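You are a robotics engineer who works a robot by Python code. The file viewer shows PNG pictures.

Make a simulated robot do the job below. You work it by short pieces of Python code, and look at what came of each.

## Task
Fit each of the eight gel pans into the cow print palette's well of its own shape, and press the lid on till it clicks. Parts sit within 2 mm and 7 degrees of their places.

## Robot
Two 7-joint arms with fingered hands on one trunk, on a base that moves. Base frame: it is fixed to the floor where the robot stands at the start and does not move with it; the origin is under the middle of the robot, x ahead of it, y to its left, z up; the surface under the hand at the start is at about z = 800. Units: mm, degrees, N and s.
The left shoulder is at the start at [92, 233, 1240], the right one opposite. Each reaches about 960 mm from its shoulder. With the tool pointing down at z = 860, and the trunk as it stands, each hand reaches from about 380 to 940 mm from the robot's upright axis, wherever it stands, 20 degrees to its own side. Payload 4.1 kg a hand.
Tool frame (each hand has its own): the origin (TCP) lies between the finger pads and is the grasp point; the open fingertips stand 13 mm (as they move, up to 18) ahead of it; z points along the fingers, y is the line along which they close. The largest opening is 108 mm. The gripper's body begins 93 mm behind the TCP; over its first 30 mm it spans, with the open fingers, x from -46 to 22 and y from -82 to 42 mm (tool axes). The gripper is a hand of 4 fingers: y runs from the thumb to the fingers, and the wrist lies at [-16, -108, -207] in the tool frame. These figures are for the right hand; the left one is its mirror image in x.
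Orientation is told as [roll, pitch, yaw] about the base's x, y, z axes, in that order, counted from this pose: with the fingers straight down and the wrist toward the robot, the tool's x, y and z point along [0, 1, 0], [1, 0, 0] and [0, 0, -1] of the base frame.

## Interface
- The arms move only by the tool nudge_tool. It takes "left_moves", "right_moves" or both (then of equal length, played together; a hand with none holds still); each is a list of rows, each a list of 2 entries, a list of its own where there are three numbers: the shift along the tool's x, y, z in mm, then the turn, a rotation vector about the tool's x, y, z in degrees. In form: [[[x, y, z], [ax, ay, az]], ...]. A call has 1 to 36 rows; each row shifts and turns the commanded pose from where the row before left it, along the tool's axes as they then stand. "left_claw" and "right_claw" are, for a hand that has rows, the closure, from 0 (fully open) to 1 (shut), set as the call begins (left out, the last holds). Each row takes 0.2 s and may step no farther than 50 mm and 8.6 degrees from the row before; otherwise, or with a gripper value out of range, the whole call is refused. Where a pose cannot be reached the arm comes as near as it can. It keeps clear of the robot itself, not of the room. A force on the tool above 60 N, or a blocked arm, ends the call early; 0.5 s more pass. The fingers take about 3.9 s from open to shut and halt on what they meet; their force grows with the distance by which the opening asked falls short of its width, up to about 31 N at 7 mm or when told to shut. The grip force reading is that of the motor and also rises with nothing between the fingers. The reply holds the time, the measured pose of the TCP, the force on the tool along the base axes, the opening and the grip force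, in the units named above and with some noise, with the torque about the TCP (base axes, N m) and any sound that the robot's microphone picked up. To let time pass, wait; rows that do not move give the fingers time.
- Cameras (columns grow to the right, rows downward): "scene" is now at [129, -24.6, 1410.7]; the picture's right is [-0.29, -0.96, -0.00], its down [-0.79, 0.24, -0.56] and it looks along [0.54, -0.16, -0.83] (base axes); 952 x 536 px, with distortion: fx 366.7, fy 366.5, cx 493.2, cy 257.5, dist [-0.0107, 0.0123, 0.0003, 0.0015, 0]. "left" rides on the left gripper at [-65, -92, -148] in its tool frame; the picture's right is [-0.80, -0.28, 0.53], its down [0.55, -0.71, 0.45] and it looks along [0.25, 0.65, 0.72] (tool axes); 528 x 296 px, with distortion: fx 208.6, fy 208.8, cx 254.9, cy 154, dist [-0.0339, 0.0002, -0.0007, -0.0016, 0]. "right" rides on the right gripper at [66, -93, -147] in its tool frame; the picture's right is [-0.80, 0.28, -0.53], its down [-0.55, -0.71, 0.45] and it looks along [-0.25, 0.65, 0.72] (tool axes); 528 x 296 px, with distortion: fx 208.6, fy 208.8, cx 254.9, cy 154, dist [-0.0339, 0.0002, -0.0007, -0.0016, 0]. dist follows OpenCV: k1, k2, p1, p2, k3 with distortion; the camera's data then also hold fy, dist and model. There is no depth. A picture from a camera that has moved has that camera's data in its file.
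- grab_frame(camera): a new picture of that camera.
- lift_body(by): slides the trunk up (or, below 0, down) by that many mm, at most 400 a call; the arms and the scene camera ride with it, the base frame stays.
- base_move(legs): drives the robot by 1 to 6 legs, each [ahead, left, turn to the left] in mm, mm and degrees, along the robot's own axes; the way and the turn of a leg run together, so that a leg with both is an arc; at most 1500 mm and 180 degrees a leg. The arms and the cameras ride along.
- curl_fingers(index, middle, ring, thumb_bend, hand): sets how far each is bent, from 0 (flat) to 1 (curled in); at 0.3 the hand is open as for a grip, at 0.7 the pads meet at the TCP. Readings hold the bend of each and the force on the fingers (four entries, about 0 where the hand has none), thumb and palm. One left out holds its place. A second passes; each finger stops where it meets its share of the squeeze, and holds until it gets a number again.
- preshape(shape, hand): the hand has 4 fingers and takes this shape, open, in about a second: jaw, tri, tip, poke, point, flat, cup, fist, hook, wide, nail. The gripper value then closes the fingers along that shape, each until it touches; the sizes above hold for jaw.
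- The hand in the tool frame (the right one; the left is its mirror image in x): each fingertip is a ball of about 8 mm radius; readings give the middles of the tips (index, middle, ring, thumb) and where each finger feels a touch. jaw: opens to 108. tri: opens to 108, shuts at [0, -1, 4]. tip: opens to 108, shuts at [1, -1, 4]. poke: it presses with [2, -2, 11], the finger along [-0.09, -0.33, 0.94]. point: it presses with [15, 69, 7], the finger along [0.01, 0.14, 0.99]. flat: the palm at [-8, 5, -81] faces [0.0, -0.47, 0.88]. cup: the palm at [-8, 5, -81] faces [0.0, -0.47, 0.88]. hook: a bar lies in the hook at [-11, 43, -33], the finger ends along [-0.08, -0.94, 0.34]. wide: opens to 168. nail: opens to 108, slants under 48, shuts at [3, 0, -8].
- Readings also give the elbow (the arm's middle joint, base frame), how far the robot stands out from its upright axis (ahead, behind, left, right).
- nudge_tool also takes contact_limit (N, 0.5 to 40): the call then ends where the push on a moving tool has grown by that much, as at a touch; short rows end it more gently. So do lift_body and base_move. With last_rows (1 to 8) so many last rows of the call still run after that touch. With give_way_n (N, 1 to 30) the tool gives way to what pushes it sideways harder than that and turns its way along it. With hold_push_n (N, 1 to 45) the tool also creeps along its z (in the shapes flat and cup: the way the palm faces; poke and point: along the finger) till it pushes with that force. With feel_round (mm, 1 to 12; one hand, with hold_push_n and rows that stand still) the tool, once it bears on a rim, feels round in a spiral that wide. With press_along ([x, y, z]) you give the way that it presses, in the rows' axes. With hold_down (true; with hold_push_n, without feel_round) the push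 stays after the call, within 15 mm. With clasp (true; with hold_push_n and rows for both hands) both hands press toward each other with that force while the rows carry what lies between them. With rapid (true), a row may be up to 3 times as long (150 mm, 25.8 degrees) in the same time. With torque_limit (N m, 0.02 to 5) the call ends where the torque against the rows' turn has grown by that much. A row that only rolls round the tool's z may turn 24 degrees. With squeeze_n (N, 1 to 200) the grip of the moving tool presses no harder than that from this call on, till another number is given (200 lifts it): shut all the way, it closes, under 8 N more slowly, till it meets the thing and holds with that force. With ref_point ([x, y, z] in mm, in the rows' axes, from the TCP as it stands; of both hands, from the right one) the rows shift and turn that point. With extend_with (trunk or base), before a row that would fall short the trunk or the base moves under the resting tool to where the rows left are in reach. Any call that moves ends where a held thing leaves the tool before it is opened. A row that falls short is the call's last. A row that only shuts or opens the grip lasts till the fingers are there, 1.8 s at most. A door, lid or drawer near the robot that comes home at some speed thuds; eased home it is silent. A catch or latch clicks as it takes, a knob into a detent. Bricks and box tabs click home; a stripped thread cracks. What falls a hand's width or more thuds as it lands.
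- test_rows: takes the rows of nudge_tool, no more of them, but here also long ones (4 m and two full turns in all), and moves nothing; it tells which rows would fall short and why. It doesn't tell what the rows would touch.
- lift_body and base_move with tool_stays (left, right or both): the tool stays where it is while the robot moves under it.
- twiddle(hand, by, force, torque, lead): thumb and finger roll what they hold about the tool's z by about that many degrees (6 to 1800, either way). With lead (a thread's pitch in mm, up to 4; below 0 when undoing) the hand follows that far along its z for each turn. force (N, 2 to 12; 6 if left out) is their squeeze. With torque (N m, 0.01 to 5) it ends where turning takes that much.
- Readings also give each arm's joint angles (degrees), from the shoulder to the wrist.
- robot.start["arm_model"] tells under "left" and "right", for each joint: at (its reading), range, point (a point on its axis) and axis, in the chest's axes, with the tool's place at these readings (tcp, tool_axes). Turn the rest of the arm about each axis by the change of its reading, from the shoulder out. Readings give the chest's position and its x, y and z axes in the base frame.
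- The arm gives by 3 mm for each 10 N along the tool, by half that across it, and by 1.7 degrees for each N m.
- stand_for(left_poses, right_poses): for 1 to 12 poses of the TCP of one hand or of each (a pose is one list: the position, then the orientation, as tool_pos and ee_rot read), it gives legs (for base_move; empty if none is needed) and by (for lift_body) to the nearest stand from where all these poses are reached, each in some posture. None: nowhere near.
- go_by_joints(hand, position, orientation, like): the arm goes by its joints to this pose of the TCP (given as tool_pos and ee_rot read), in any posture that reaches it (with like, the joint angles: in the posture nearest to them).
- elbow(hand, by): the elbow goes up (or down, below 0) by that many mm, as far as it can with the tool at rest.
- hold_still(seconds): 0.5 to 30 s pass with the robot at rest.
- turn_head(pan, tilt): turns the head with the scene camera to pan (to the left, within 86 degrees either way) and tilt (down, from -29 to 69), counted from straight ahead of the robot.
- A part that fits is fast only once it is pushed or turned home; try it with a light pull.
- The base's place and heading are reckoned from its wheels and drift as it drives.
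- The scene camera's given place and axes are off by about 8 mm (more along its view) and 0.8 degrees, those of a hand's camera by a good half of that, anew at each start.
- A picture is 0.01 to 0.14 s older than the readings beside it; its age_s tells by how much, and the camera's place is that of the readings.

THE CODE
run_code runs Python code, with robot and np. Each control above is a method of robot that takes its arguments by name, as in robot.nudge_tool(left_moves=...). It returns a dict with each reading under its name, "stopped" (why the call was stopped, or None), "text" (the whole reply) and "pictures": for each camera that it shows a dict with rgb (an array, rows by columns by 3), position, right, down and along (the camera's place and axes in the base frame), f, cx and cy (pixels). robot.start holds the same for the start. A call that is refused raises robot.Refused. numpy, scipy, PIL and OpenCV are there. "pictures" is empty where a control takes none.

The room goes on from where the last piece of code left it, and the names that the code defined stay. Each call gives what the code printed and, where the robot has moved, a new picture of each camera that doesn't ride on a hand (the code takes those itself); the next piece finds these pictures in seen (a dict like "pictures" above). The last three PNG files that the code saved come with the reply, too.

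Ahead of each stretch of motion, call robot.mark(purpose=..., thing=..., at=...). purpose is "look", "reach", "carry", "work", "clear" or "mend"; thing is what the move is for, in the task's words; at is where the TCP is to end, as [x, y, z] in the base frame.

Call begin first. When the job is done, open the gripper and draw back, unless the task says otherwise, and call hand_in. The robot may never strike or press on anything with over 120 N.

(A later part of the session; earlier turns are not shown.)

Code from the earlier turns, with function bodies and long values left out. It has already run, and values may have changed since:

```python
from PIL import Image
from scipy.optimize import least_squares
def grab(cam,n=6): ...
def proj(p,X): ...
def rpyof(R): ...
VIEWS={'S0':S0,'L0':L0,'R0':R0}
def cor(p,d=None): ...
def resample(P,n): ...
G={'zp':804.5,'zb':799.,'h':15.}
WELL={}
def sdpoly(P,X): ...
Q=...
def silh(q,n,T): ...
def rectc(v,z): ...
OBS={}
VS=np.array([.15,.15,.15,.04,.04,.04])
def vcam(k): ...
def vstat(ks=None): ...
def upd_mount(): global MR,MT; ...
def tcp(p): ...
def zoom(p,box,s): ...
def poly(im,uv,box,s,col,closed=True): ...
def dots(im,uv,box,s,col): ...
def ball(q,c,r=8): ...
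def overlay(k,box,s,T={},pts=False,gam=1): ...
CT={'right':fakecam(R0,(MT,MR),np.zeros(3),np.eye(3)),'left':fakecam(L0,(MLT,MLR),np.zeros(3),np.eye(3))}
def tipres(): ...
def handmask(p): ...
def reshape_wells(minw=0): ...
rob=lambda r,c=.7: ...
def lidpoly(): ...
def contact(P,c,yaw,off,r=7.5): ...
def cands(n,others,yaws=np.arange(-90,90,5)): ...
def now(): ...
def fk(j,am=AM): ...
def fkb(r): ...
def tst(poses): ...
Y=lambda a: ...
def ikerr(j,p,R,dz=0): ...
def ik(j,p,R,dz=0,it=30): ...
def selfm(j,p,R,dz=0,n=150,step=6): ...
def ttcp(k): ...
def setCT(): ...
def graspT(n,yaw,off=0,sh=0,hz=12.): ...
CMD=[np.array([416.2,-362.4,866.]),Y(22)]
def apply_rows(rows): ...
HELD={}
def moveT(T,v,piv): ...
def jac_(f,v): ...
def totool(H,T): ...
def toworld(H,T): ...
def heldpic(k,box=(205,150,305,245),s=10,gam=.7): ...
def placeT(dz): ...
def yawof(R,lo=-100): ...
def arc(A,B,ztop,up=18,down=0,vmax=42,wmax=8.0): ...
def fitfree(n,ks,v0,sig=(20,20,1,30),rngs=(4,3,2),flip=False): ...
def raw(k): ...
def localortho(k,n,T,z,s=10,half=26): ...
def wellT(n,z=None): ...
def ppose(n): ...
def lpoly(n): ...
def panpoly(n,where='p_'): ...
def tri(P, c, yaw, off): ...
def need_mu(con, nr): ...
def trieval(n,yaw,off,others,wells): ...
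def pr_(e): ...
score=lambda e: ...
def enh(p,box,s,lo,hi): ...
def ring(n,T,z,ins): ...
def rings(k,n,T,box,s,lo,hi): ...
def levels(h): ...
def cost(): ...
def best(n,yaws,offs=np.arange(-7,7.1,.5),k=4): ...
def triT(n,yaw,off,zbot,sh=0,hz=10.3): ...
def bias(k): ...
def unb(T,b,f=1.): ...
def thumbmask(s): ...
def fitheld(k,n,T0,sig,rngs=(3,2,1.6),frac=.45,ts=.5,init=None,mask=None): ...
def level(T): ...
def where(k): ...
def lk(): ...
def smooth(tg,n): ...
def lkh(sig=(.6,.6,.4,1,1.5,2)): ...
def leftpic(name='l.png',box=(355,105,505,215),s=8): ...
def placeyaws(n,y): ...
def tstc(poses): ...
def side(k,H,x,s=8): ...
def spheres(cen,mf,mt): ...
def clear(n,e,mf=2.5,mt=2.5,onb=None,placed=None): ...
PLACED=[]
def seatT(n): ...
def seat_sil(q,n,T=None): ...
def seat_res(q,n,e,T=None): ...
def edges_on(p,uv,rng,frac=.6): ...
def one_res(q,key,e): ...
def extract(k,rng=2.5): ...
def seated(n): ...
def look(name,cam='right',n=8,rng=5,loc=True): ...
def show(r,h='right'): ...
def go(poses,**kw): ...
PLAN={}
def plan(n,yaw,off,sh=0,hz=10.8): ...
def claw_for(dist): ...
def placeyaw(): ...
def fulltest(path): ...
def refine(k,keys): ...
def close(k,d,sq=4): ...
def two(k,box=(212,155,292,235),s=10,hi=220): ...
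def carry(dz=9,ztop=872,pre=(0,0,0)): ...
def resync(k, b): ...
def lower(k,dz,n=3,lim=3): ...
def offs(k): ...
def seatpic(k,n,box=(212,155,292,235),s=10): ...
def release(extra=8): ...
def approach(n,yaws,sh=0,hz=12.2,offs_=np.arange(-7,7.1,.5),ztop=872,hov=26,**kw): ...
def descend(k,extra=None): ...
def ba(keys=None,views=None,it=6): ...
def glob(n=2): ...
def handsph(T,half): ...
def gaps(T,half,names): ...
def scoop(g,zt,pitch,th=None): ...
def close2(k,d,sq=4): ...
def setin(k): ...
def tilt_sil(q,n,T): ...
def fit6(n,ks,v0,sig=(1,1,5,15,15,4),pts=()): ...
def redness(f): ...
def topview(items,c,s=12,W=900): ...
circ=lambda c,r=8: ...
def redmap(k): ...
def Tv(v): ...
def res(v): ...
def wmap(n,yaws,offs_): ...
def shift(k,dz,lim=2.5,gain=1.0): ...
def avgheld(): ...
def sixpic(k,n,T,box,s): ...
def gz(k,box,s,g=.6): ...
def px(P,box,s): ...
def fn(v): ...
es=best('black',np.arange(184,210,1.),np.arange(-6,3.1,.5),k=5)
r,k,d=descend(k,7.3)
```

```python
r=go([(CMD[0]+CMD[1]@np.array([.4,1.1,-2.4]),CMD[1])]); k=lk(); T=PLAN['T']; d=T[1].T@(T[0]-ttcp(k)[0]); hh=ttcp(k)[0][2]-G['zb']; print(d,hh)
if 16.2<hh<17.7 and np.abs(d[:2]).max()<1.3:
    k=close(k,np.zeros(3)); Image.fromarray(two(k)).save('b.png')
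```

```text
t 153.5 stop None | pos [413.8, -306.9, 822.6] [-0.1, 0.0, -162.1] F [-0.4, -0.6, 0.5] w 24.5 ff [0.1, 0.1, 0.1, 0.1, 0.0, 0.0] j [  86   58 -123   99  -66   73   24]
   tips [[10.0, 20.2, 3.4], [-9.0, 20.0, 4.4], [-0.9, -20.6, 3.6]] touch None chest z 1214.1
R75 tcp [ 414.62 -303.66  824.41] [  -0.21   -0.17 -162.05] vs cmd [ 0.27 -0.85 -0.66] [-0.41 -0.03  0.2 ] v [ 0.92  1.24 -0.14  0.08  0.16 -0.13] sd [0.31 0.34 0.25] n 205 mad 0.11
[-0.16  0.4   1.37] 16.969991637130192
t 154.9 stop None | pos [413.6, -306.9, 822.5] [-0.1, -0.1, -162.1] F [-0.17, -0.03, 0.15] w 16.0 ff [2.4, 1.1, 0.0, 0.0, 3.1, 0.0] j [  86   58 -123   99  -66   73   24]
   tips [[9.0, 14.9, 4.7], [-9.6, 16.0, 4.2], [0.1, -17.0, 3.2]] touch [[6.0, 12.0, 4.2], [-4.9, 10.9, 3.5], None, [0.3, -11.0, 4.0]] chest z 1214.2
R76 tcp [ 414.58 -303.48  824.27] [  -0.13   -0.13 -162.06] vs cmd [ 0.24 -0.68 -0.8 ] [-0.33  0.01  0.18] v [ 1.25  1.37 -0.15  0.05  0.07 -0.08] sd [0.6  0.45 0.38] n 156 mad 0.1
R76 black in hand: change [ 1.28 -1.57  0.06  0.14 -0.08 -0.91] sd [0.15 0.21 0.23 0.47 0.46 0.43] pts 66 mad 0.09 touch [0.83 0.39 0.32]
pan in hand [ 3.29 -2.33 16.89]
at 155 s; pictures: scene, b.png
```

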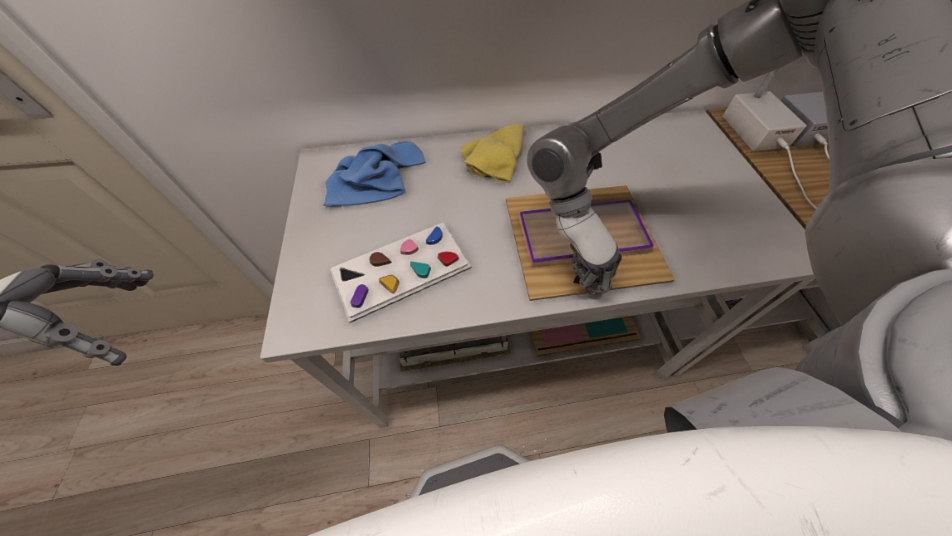

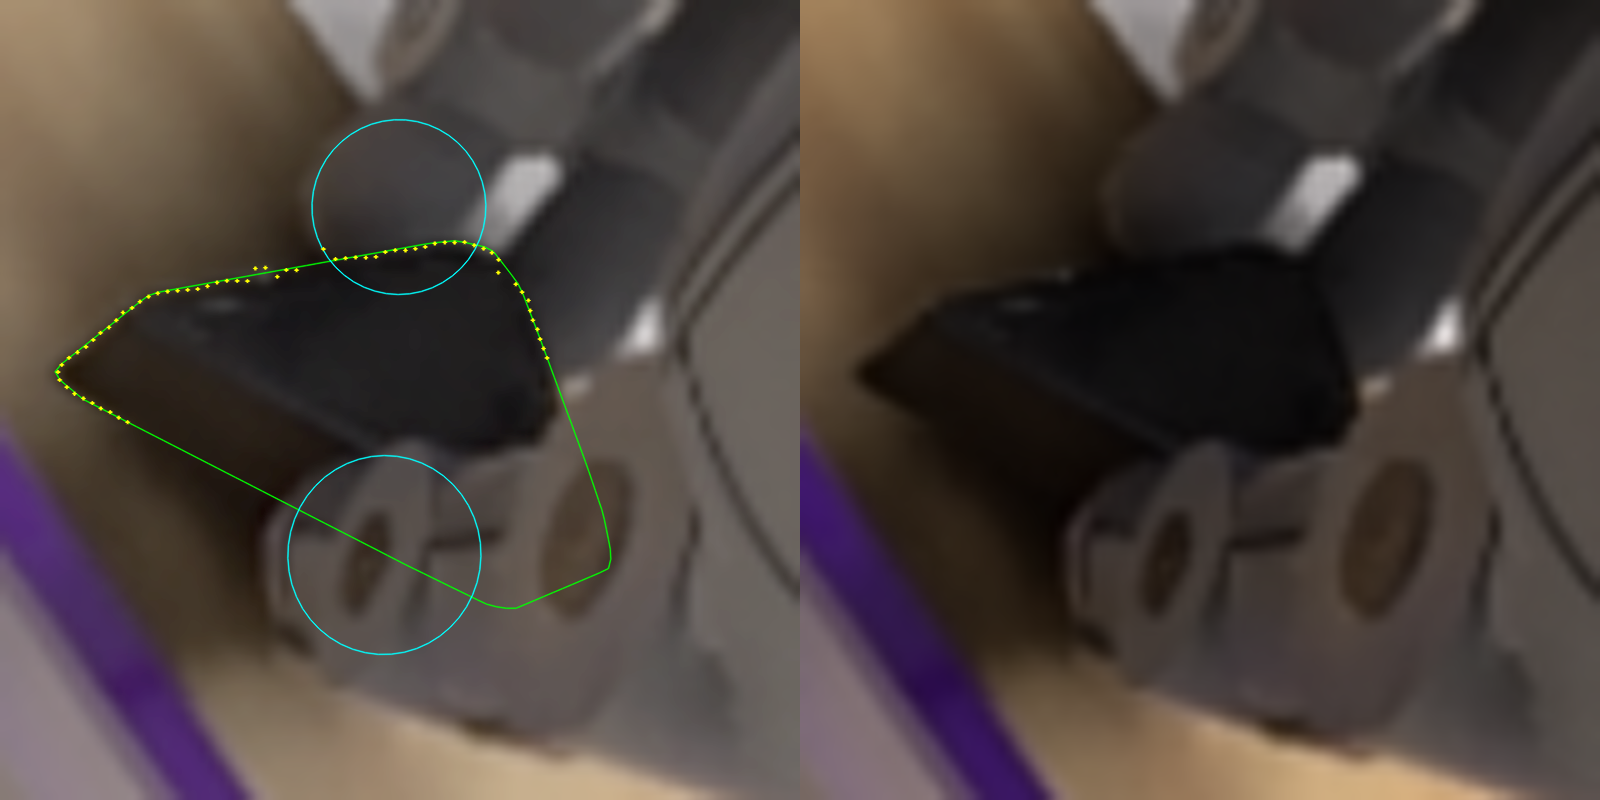

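```python
k=carry(dz=9,ztop=872,pre=(-3.8,0.5,-.5))
if k: print(offs(k))
```

```text
to [554.1  114.53 839.2 ] [ -0.04  -0.28 141.1 ]
17
None
t 159.5 stop None | pos [553.6, 111.8, 841.0] [-0.5, -0.3, 141.2] F [0.3, -0.7, 0.0] w 13.7 ff [2.4, 1.1, 0.1, 0.1, 3.1, 0.0] j [  85   15 -109   55  -30   64   69]
   tips [[9.9, 14.7, 5.1], [-9.6, 16.0, 4.2], [0.2, -17.6, 3.7]] touch [[6.5, 11.0, 5.0], [-4.3, 11.1, 3.8], None, [0.2, -11.2, 4.6]] chest z 1220.3
R77 tcp [560.04 112.93 839.85] [  0.11  -0.67 141.1 ] vs cmd [ 5.94 -1.6   0.65] [ 0.16 -0.4   0.  ] v [ 0.49  6.99 -1.53  0.43 -0.08  0.49] sd [0.31 0.36 0.15] n 750 mad 0.76
R77 black in hand: change [ 0.47 -0.44 -0.09  0.1  -1.76 -1.42] sd [0.18 0.25 0.33 0.81 0.96 0.5 ] pts 78 mad 0.2 touch [0.38 0.84 0.09]
R77 pan from its well: dx,dy [ 2.44 -1.4 ] above rim 9.14 tilt [ 1.45 -0.78] yaw 1.4
[ 2.44 -1.4 ]
at 160 s; pictures: scene, b.png, r.png
```

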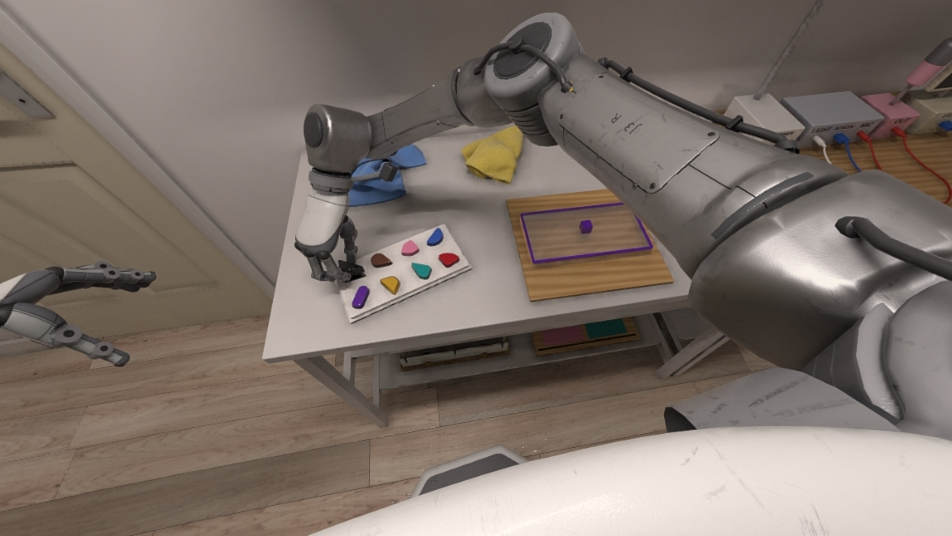

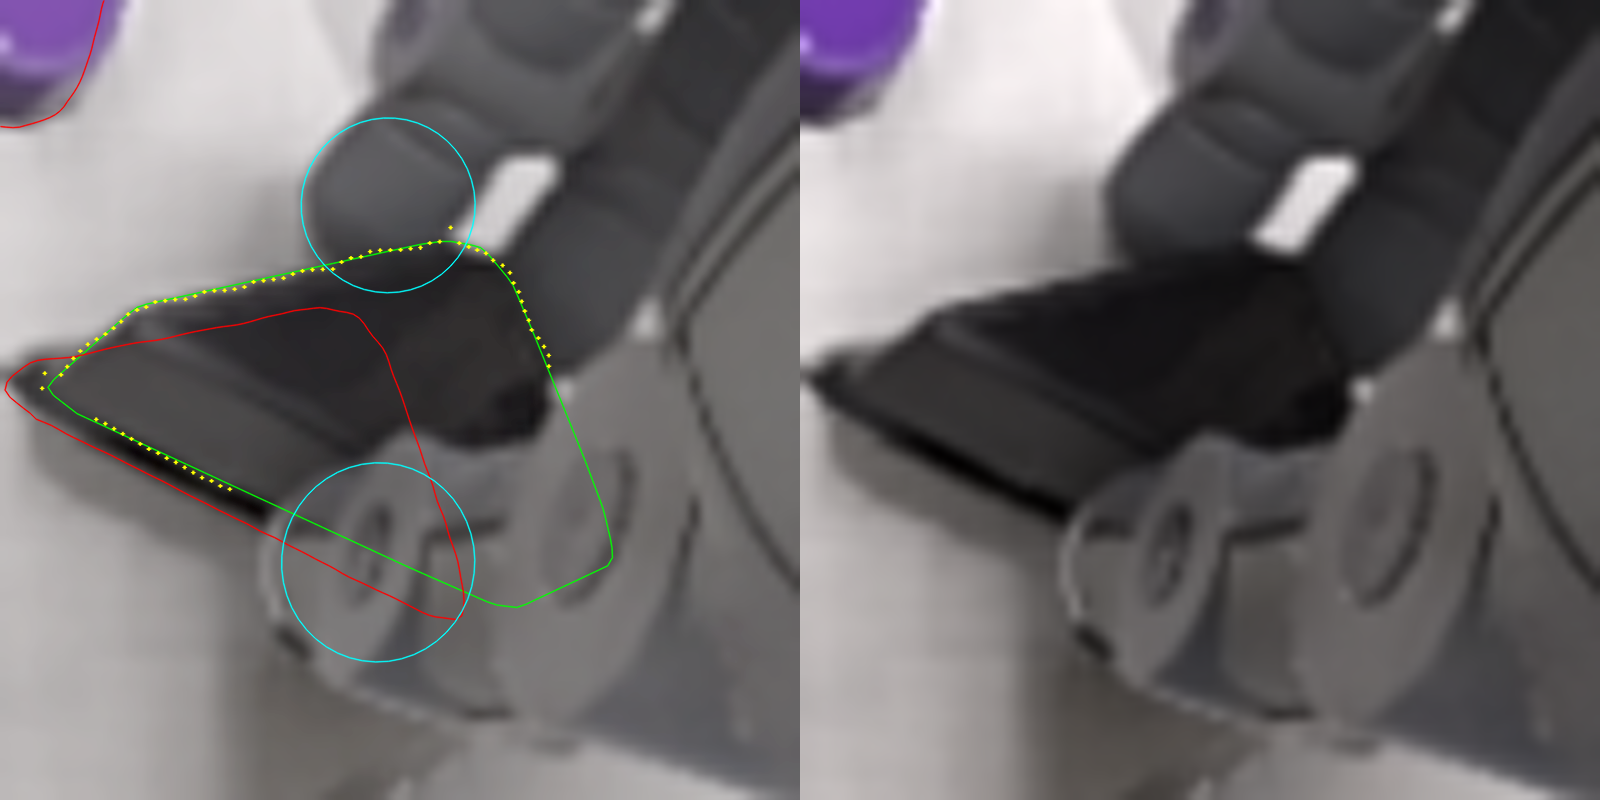

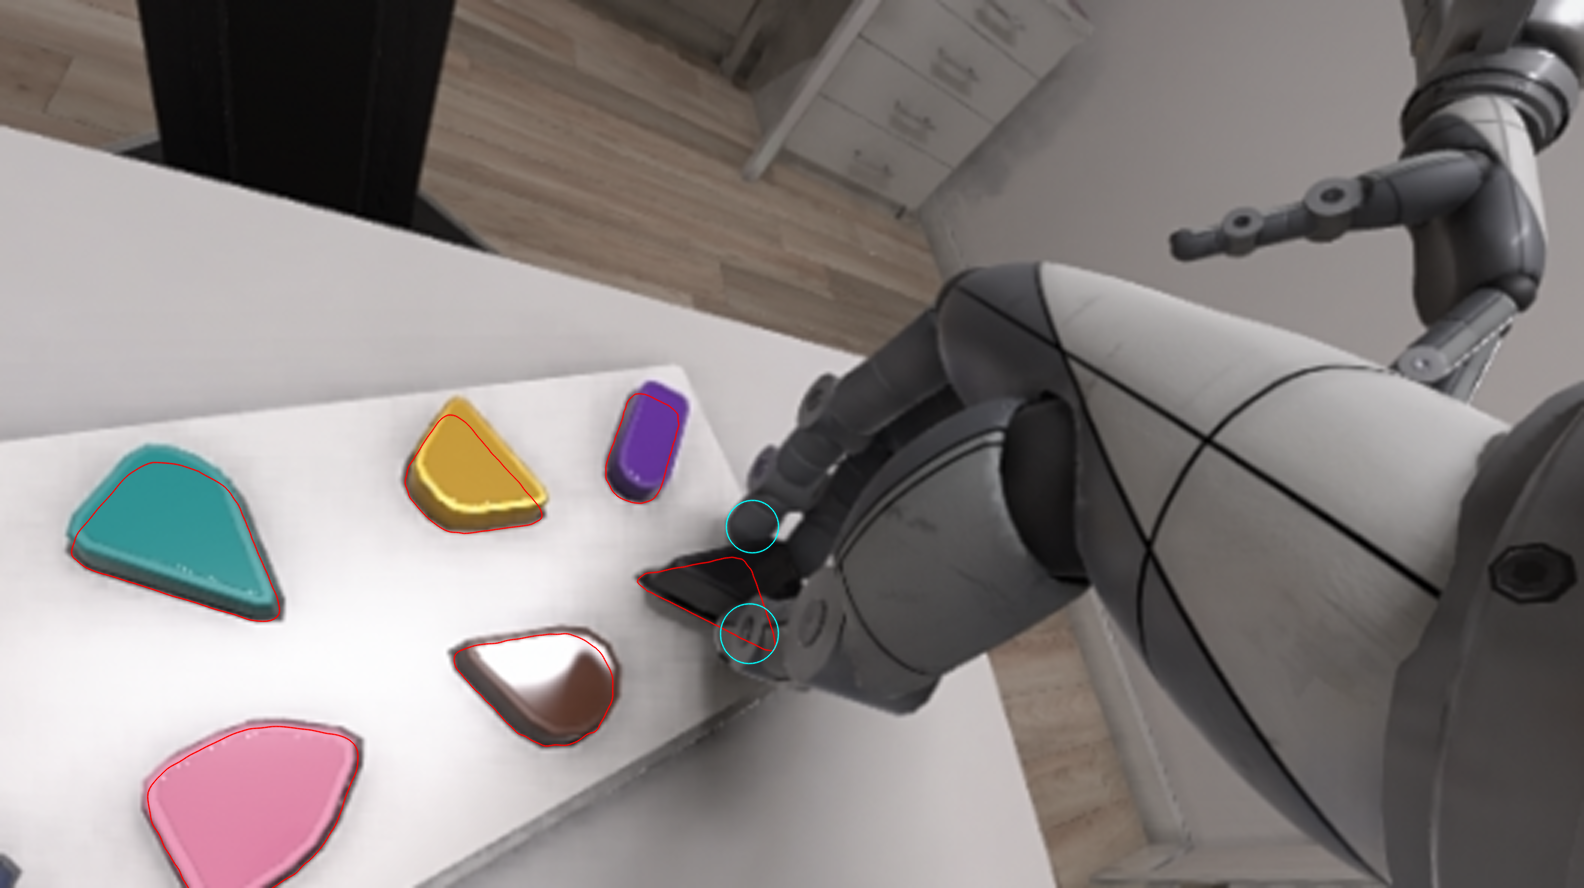

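```python
def reloc(k,gs=(4,3,2.2,2.2)):
    for g in gs: extract(k,g); sd=ba(['v_'+k],[k],8)
    q=vcam(k); print(ttcp(k)[0],Q['v_'+k],{a:(len(e),float(np.median(np.abs(one_res(q,a,e)[0]/s)).round(2)),float(np.median(one_res(q,a,e)[0]/s).round(2))) for a,(e,s) in OBS[k].items()})
reloc(k); where(k)
box=(0,110,290,296); im=overlay(k,box,5,pts=True)
for n in PLACED:
    u=seat_sil(vcam(k),n)
    if u is not None: poly(im,u,box,5,(0,255,0))
Image.fromarray(im).save('r.png'); leftpic()
print({n:Q['s_'+n] for n in PLACED},Q['dep'])
```

```text
[560.05 112.99 839.83] [ 0.64  6.85 -1.45  0.38 -0.12  0.48] {'pal': (16, 0.14, 0.14), 's_brown': (148, 0.71, 0.57), 's_pink': (160, 1.22, 1.22), 's_purple': (106, 0.35, 0.31), 's_teal': (171, 0.67, 0.49), 's_gold': (140, 0.75, 0.75)}
R77 pan from its well: dx,dy [ 2.46 -1.35] above rim 9.12 tilt [ 1.4  -0.82] yaw 1.39
{'brown': array([-0.04,  0.  ,  0.2 ]), 'pink': array([ 0.01, -0.03,  0.03]), 'purple': array([ 0.61, -0.46,  0.82]), 'blue': array([0., 0., 0.]), 'teal': array([0., 0., 0.]), 'gold': array([0., 0., 0.]), 'red': array([0., 0., 0.])} [6.31]
at 160 s; pictures: r.png, l.png
```

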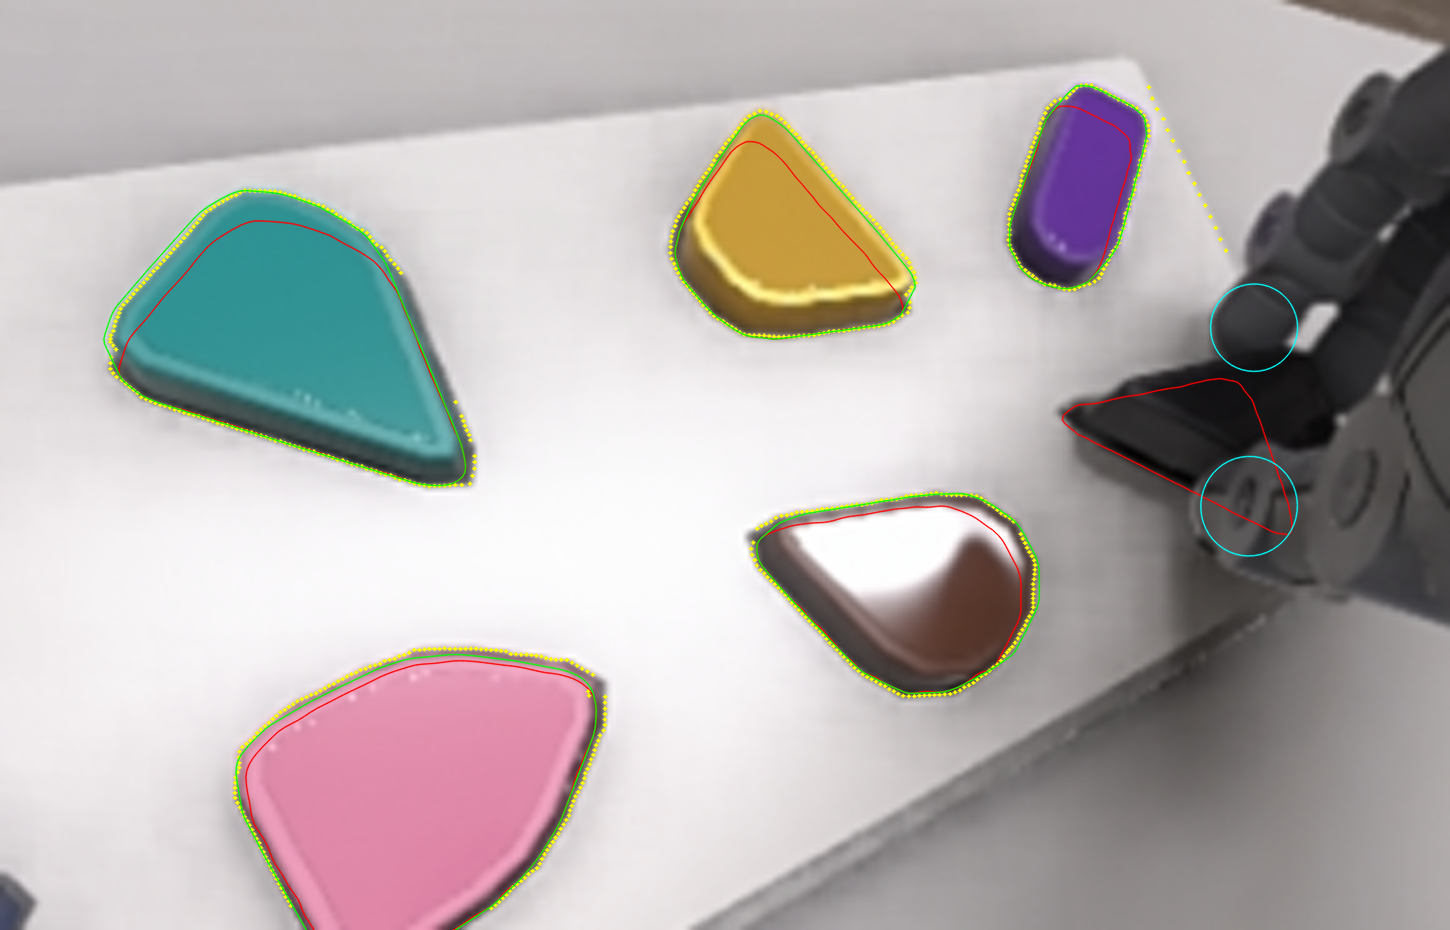

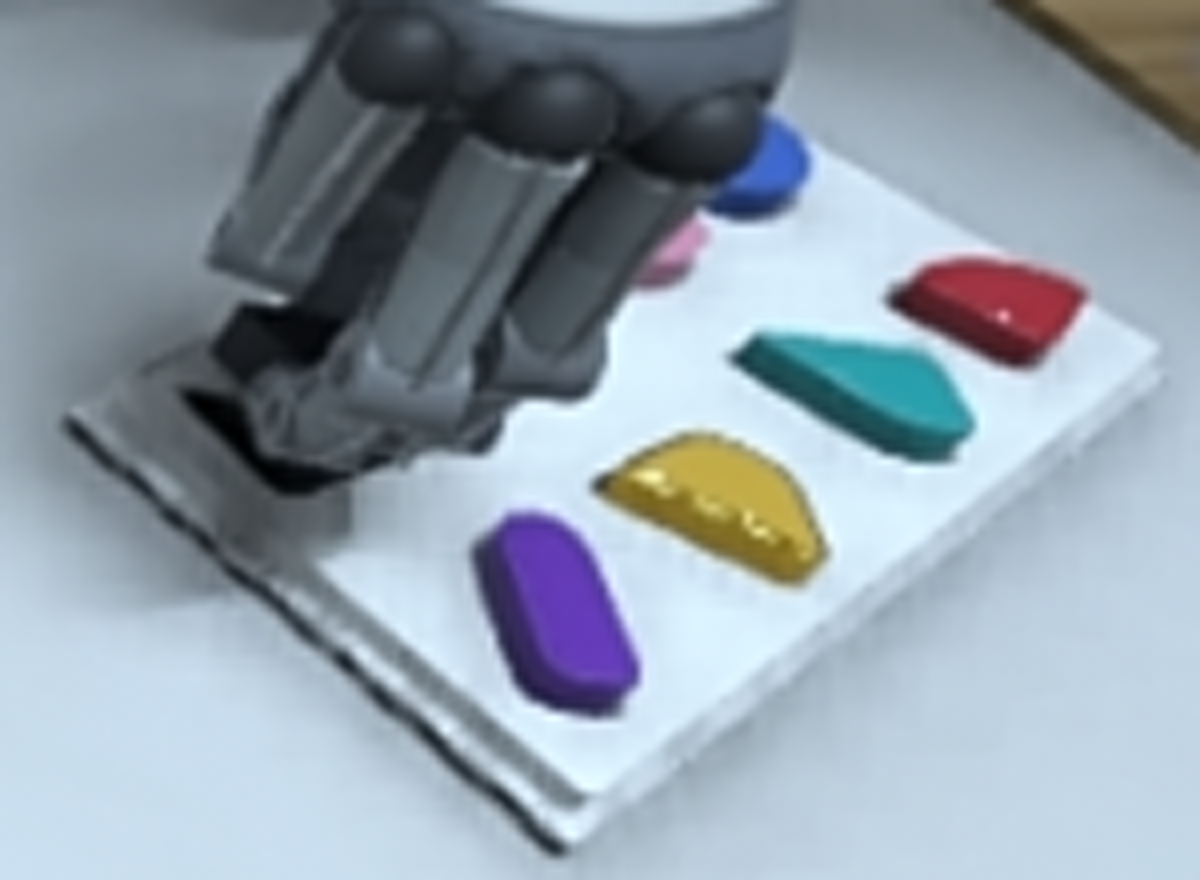

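```python
print(VS)
def fine(k,well=None,verbose=True):
    names=[a[2:] for a in OBS[k] if a[:2]=='s_']; p=VIEWS[k]; ew=None
    for it in range(2):
        q=vcam(k)
        if well:
            uv=resample(proj(q,np.c_[WELL[well],np.full(len(WELL[well]),G['zp'])]),150); hs=silh(cor(CT['right']),well,HELD['T'])
            ew=edges_on(dict(p,occ=thumbmask(p),f32=p['f32']*1.3+40),uv,2.2)
            if ew is not None: ew=ew[sdpoly(hs,ew[:,:2])>1.6]
            if ew is not None and len(ew)<3: ew=None
        x0=np.r_[Q['v_'+k],.3,np.concatenate([Q['s_'+n] for n in names])]
        def setx(x):
            Q['v_'+k]=x[:6].copy()
            for i,n in enumerate(names): Q['s_'+n]=x[7+3*i:10+3*i].copy()
        def fn(x):
            setx(x); q=vcam(k); r=[rob(seat_res(q,n,OBS[k]['s_'+n][0][::2])[0]/OBS[k]['s_'+n][1][::2]-x[6])/.6 for n in names]
            if ew is not None: r.append(rob(sdpoly(proj(q,np.c_[WELL[well],np.full(len(WELL[well]),G['zp'])]),ew[:,:2])-x[6]+.25)/.6)
            return np.r_[np.concatenate(r),x[:3]/6,x[3:6]/.25,x[7:]/np.tile([.4,.4,1.2],len(names))]
        f=least_squares(fn,x0,jac=lambda x:np.stack([(fn(x+.02*e)-fn(x-.02*e))/.04 for e in np.eye(len(x))],1),max_nfev=6); setx(f.x); extract(k,2.2)
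    if verbose: print(k,'fine',ttcp(k)[0],rpyof(ttcp(k)[1]),'v',f.x[:7],'cost',round(f.cost,1),len(f.fun),{n:Q['s_'+n].round(1) for n in names},None if ew is None else (len(ew),f.fun[-6-3*len(names)-len(ew):-6-3*len(names)].round(1)))
    return ew
ew=fine(k,'black'); where(k)
box=(205,160,285,230); im=overlay(k,box,12,gam=.5); poly(im,silh(cor(CT['right']),'black',HELD['T']),box,12,(0,255,0)); poly(im,proj(cor(CT['right']),ring('black',HELD['T'],G['h']-1.5,0)),box,12,(0,200,255))
if ew is not None: dots(im,ew[:,:2],box,12,(255,255,0))
Image.fromarray(im).save('b.png')
```

```text
[2.5  2.5  2.5  0.15 0.15 0.15]
R77 fine [560.71 112.5  840.3 ] [ -0.29  -0.68 140.71] v [-0.88  6.36 -2.13  0.11  0.39  0.51  0.62] cost 95.0 443 {'brown': array([ 0.3, -1.3, -0.9]), 'pink': array([-0.5, -0.4,  0.5]), 'purple': array([ 0.8, -0.3, -0.1]), 'teal': array([0.5, 0.8, 0.8]), 'gold': array([-0.1,  0.1, -0.3])} (42, array([-1. , -0.9, -0.6, -0.8, -0.6, -0.8, -0.8,  0.4,  0.5,  0.5,  0.4,  0.4,  0.2,  0.2,  0.2,  0.2,  0. ,  0.2,  0. ,  0. ,  0. , -0.1, -0.3, -0.3, -0.3,
       -0.3, -0.3,  0.8,  0.8,  0.5,  0.4,  0.2,  0.4, -0.9, -0.9,  1.1,  0.7, -0.9, -0.9, -0.9, -0.5, -0.6]))
R77 pan from its well: dx,dy [ 3.14 -1.74] above rim 9.56 tilt [ 1.76 -1.03] yaw 1.0
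at 160 s; pictures: b.png
```

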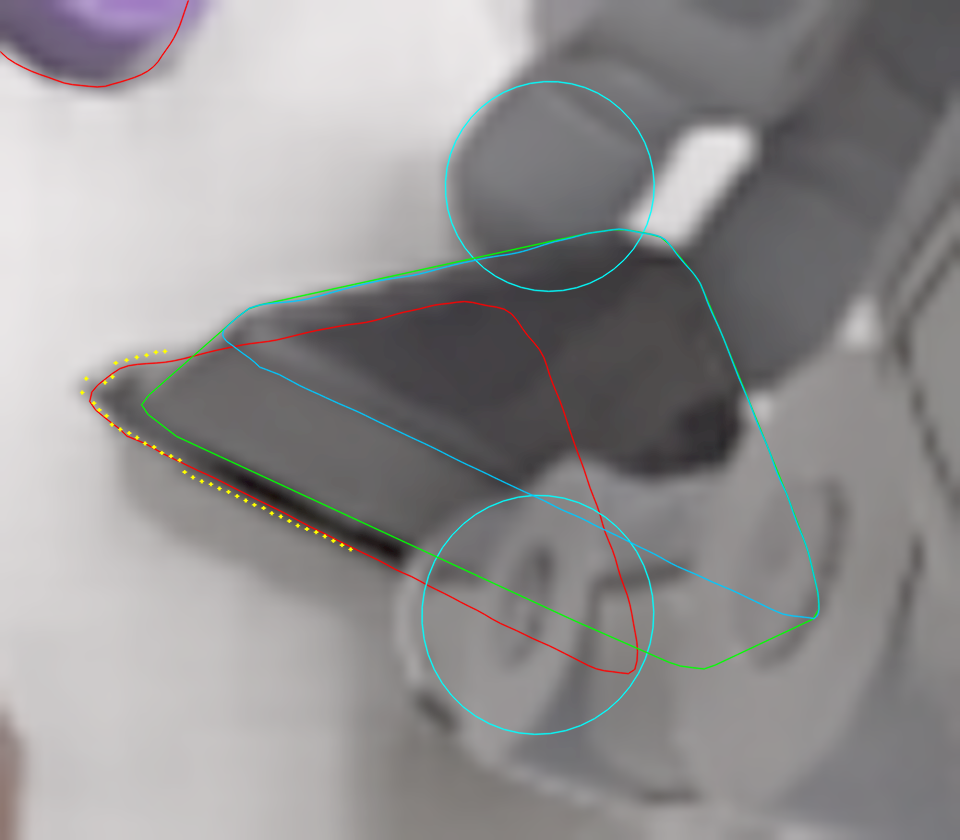

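```python
def blackpic(k,ew=None,box=(205,160,285,230)):
    im=overlay(k,box,10,gam=.5); poly(im,silh(cor(CT['right']),'black',HELD['T']),box,10,(0,255,0))
    if ew is not None: dots(im,ew[:,:2],box,10,(255,255,0))
    Image.fromarray(np.hstack([im,gz(k,box,10,.5)])).save('b.png')
k=lower(k,.8,4); ew=fine(k,'black'); where(k); blackpic(k,ew)
g=grab('left',8); Image.fromarray(((zoom(g,(365,135,425,180),16)/255.)**.6*255).astype(np.uint8)).save('l.png')
```

```text
t 160.8 stop None | pos [549.8, 113.5, 833.0] [1.6, 0.0, 140.2] F [0.1, 0.7, -0.3] w 15.7 ff [2.1, 1.2, 0.0, 0.0, 3.1, 0.0] j [  84   13 -110   53  -29   64   71]
   tips [[9.9, 14.7, 5.1], [-10.6, 14.7, 4.6], [0.0, -18.3, 2.7]] touch [[6.6, 10.2, 6.0], [-4.9, 11.2, 4.0], None, [-0.8, -10.7, 2.2]] chest z 1220.3
R78 tcp [556.21 114.15 831.56] [  1.59  -0.85 139.7 ] vs cmd [ 4.86 -2.63  1.26] [-0.38 -0.91 -0.37] v [-0.06  6.81 -0.5   0.44  0.7   0.58] sd [0.26 0.33 0.15] n 774 mad 0.71
R78 pan from its well: dx,dy [-1.82 -0.48] above rim 0.93 tilt [0.42 0.3 ] yaw 0.02
R78 fine [556.19 114.16 832.12] [  1.51  -0.56 139.69] v [ 0.49  5.71 -0.75  0.17  0.6   0.46  0.69] cost 94.6 431 {'brown': array([ 0.2, -1.5, -0.9]), 'pink': array([-0.7, -0.1,  0.7]), 'purple': array([ 0.7, -0.3,  0.1]), 'teal': array([0.5, 0.8, 1.3]), 'gold': array([-0.1,  0. , -0.3])} (29, array([-0.4, -0.4, -0.1, -0.1, -0.1, -0.3, -0.3, -0.1, -0.1, -0.1,  0. , -0.1, -0.3, -0.1, -0.1, -0.1, -0.1, -0.3, -0.3, -0.1, -0.4, -0.8,  1.3,  1.5, -0.4,
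       -0.7, -0.9, -0.6, -0.1]))
R78 pan from its well: dx,dy [-1.76 -0.5 ] above rim 1.49 tilt [0.3  0.02] yaw 0.01
at 161 s; pictures: scene, b.png, l.png
```

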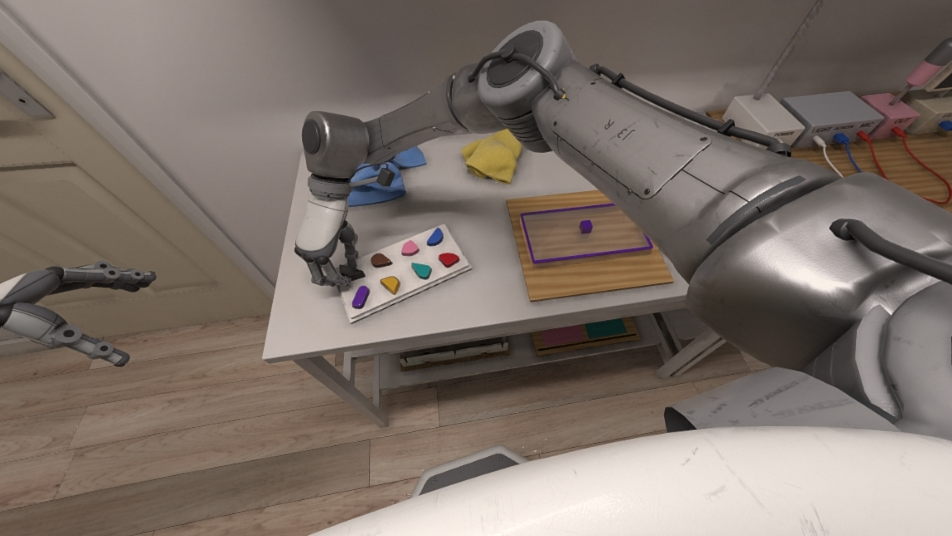

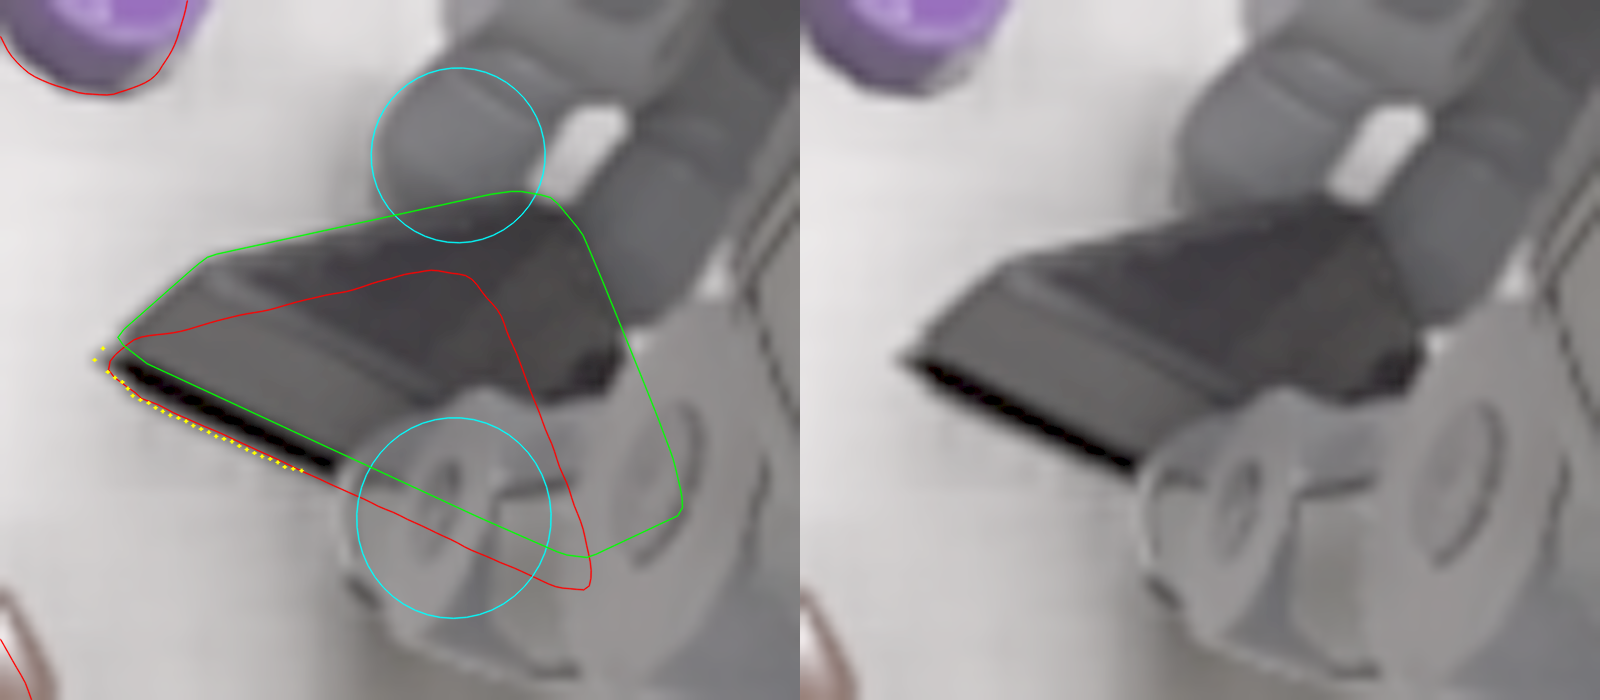

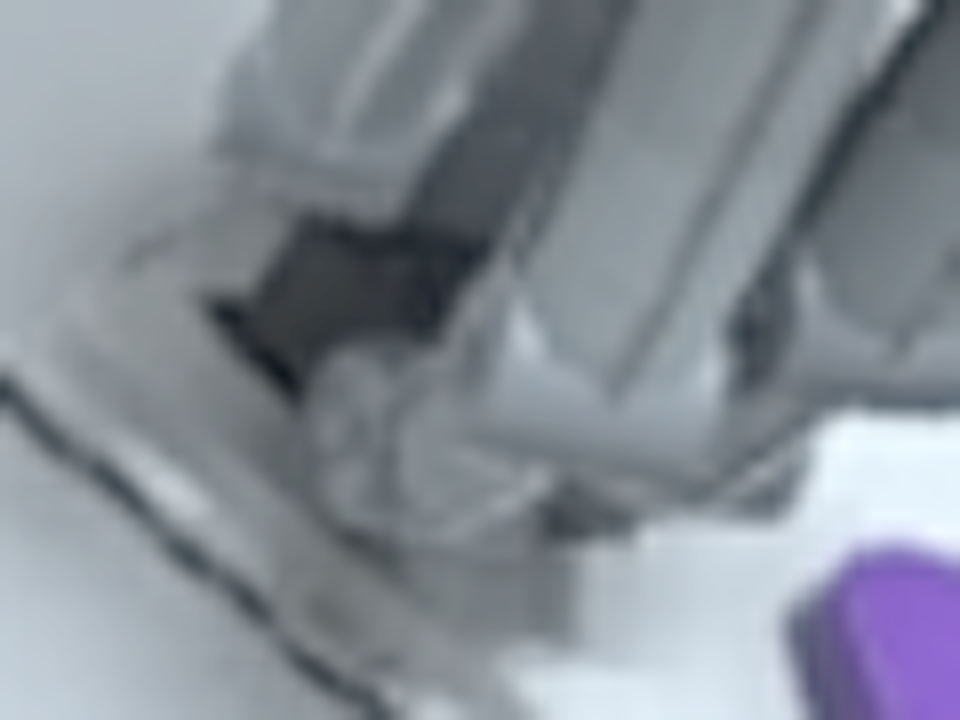

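```python
def lpic(): g=grab('left',8); Image.fromarray(((zoom(g,(365,135,425,180),14)/255.)**.6*255).astype(np.uint8)).save('l.png')
p0=CMD[0].copy(); r=go([(p0+[2.0,.75,-.5],CMD[1]),(p0+[2.0,.75,-1.9],CMD[1])],contact_limit=2.5); k=lk(); ew=fine(k,'black',False); where(k); blackpic(k,ew); lpic()
```

```text
t 161.7 stop None | pos [551.6, 113.5, 830.5] [1.6, 0.0, 140.2] F [0.4, 0.0, -0.6] w 14.7 ff [2.4, 1.4, 0.1, 0.1, 3.6, 0.1] j [  84   13 -110   52  -29   65   70]
   tips [[9.9, 14.7, 5.1], [-10.6, 14.7, 4.6], [-0.2, -17.0, 3.1]] touch [[5.6, 9.8, 5.2], [-4.8, 10.7, 4.7], None, [0.8, -11.3, 2.8]] chest z 1220.3
R79 tcp [557.34 114.72 828.91] [  1.68  -0.92 139.74] vs cmd [ 3.99 -2.81  0.51] [-0.29 -0.98 -0.33] v [-0.91  6.9  -1.77  0.52  0.64  0.62] sd [0.24 0.3  0.14] n 790 mad 0.53
R79 pan from its well: dx,dy [-0.53  0.01] above rim -0.63 tilt [0.37 0.05] yaw 0.07
at 162 s; pictures: scene, b.png, l.png
```

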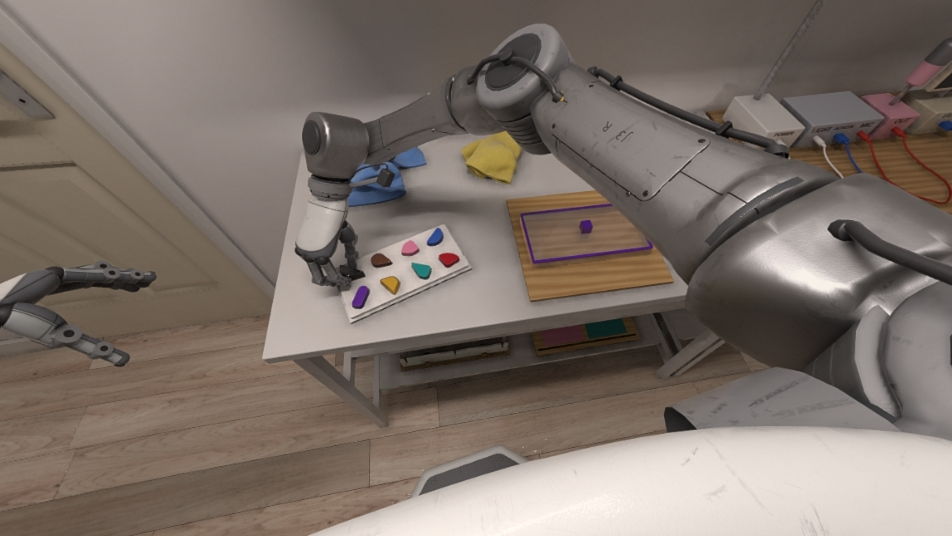

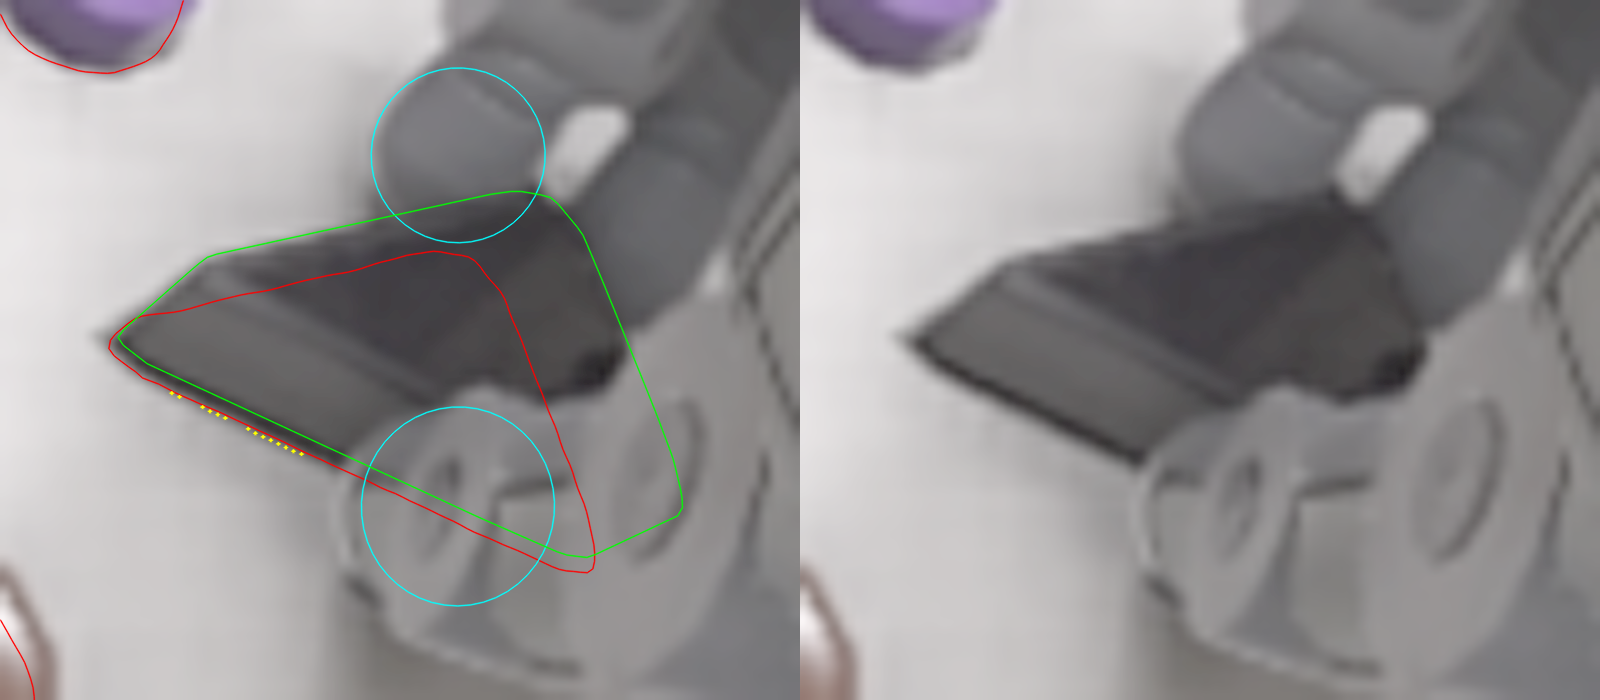

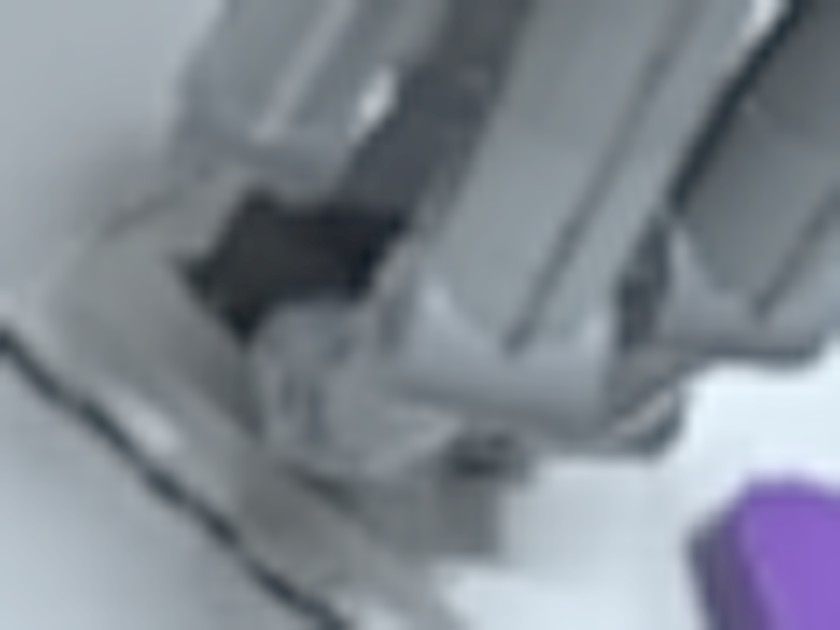

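```python
p0=CMD[0].copy(); r=go([(p0+[.6,0,-.6],CMD[1]),(p0+[.6,0,-1.9],CMD[1])],contact_limit=2.5); k=lk(); ew=fine(k,'black',False); where(k); blackpic(k,ew); lpic()
```

```text
t 162.6 stop None | pos [552.0, 113.8, 828.9] [1.6, 0.0, 140.2] F [0.0, 0.0, 0.5] w 15.3 ff [2.5, 1.3, 0.0, 0.0, 3.2, 0.1] j [  84   12 -110   52  -29   65   70]
   tips [[9.9, 14.7, 5.1], [-10.6, 14.7, 4.6], [-0.5, -18.2, 3.1]] touch [[5.5, 10.6, 4.4], [-5.0, 11.2, 3.8], None, [-0.4, -10.7, 3.2]] chest z 1220.3
R80 tcp [558.41 115.15 827.38] [  1.69  -0.91 139.77] vs cmd [ 4.46 -2.37  0.88] [-0.27 -0.97 -0.3 ] v [-0.61  6.36 -1.06  0.47  0.68  0.56] sd [0.23 0.29 0.13] n 803 mad 0.52
R80 pan from its well: dx,dy [0.74 0.46] above rim -2.03 tilt [ 0.36 -0.02] yaw 0.06
at 163 s; pictures: scene, b.png, l.png
```

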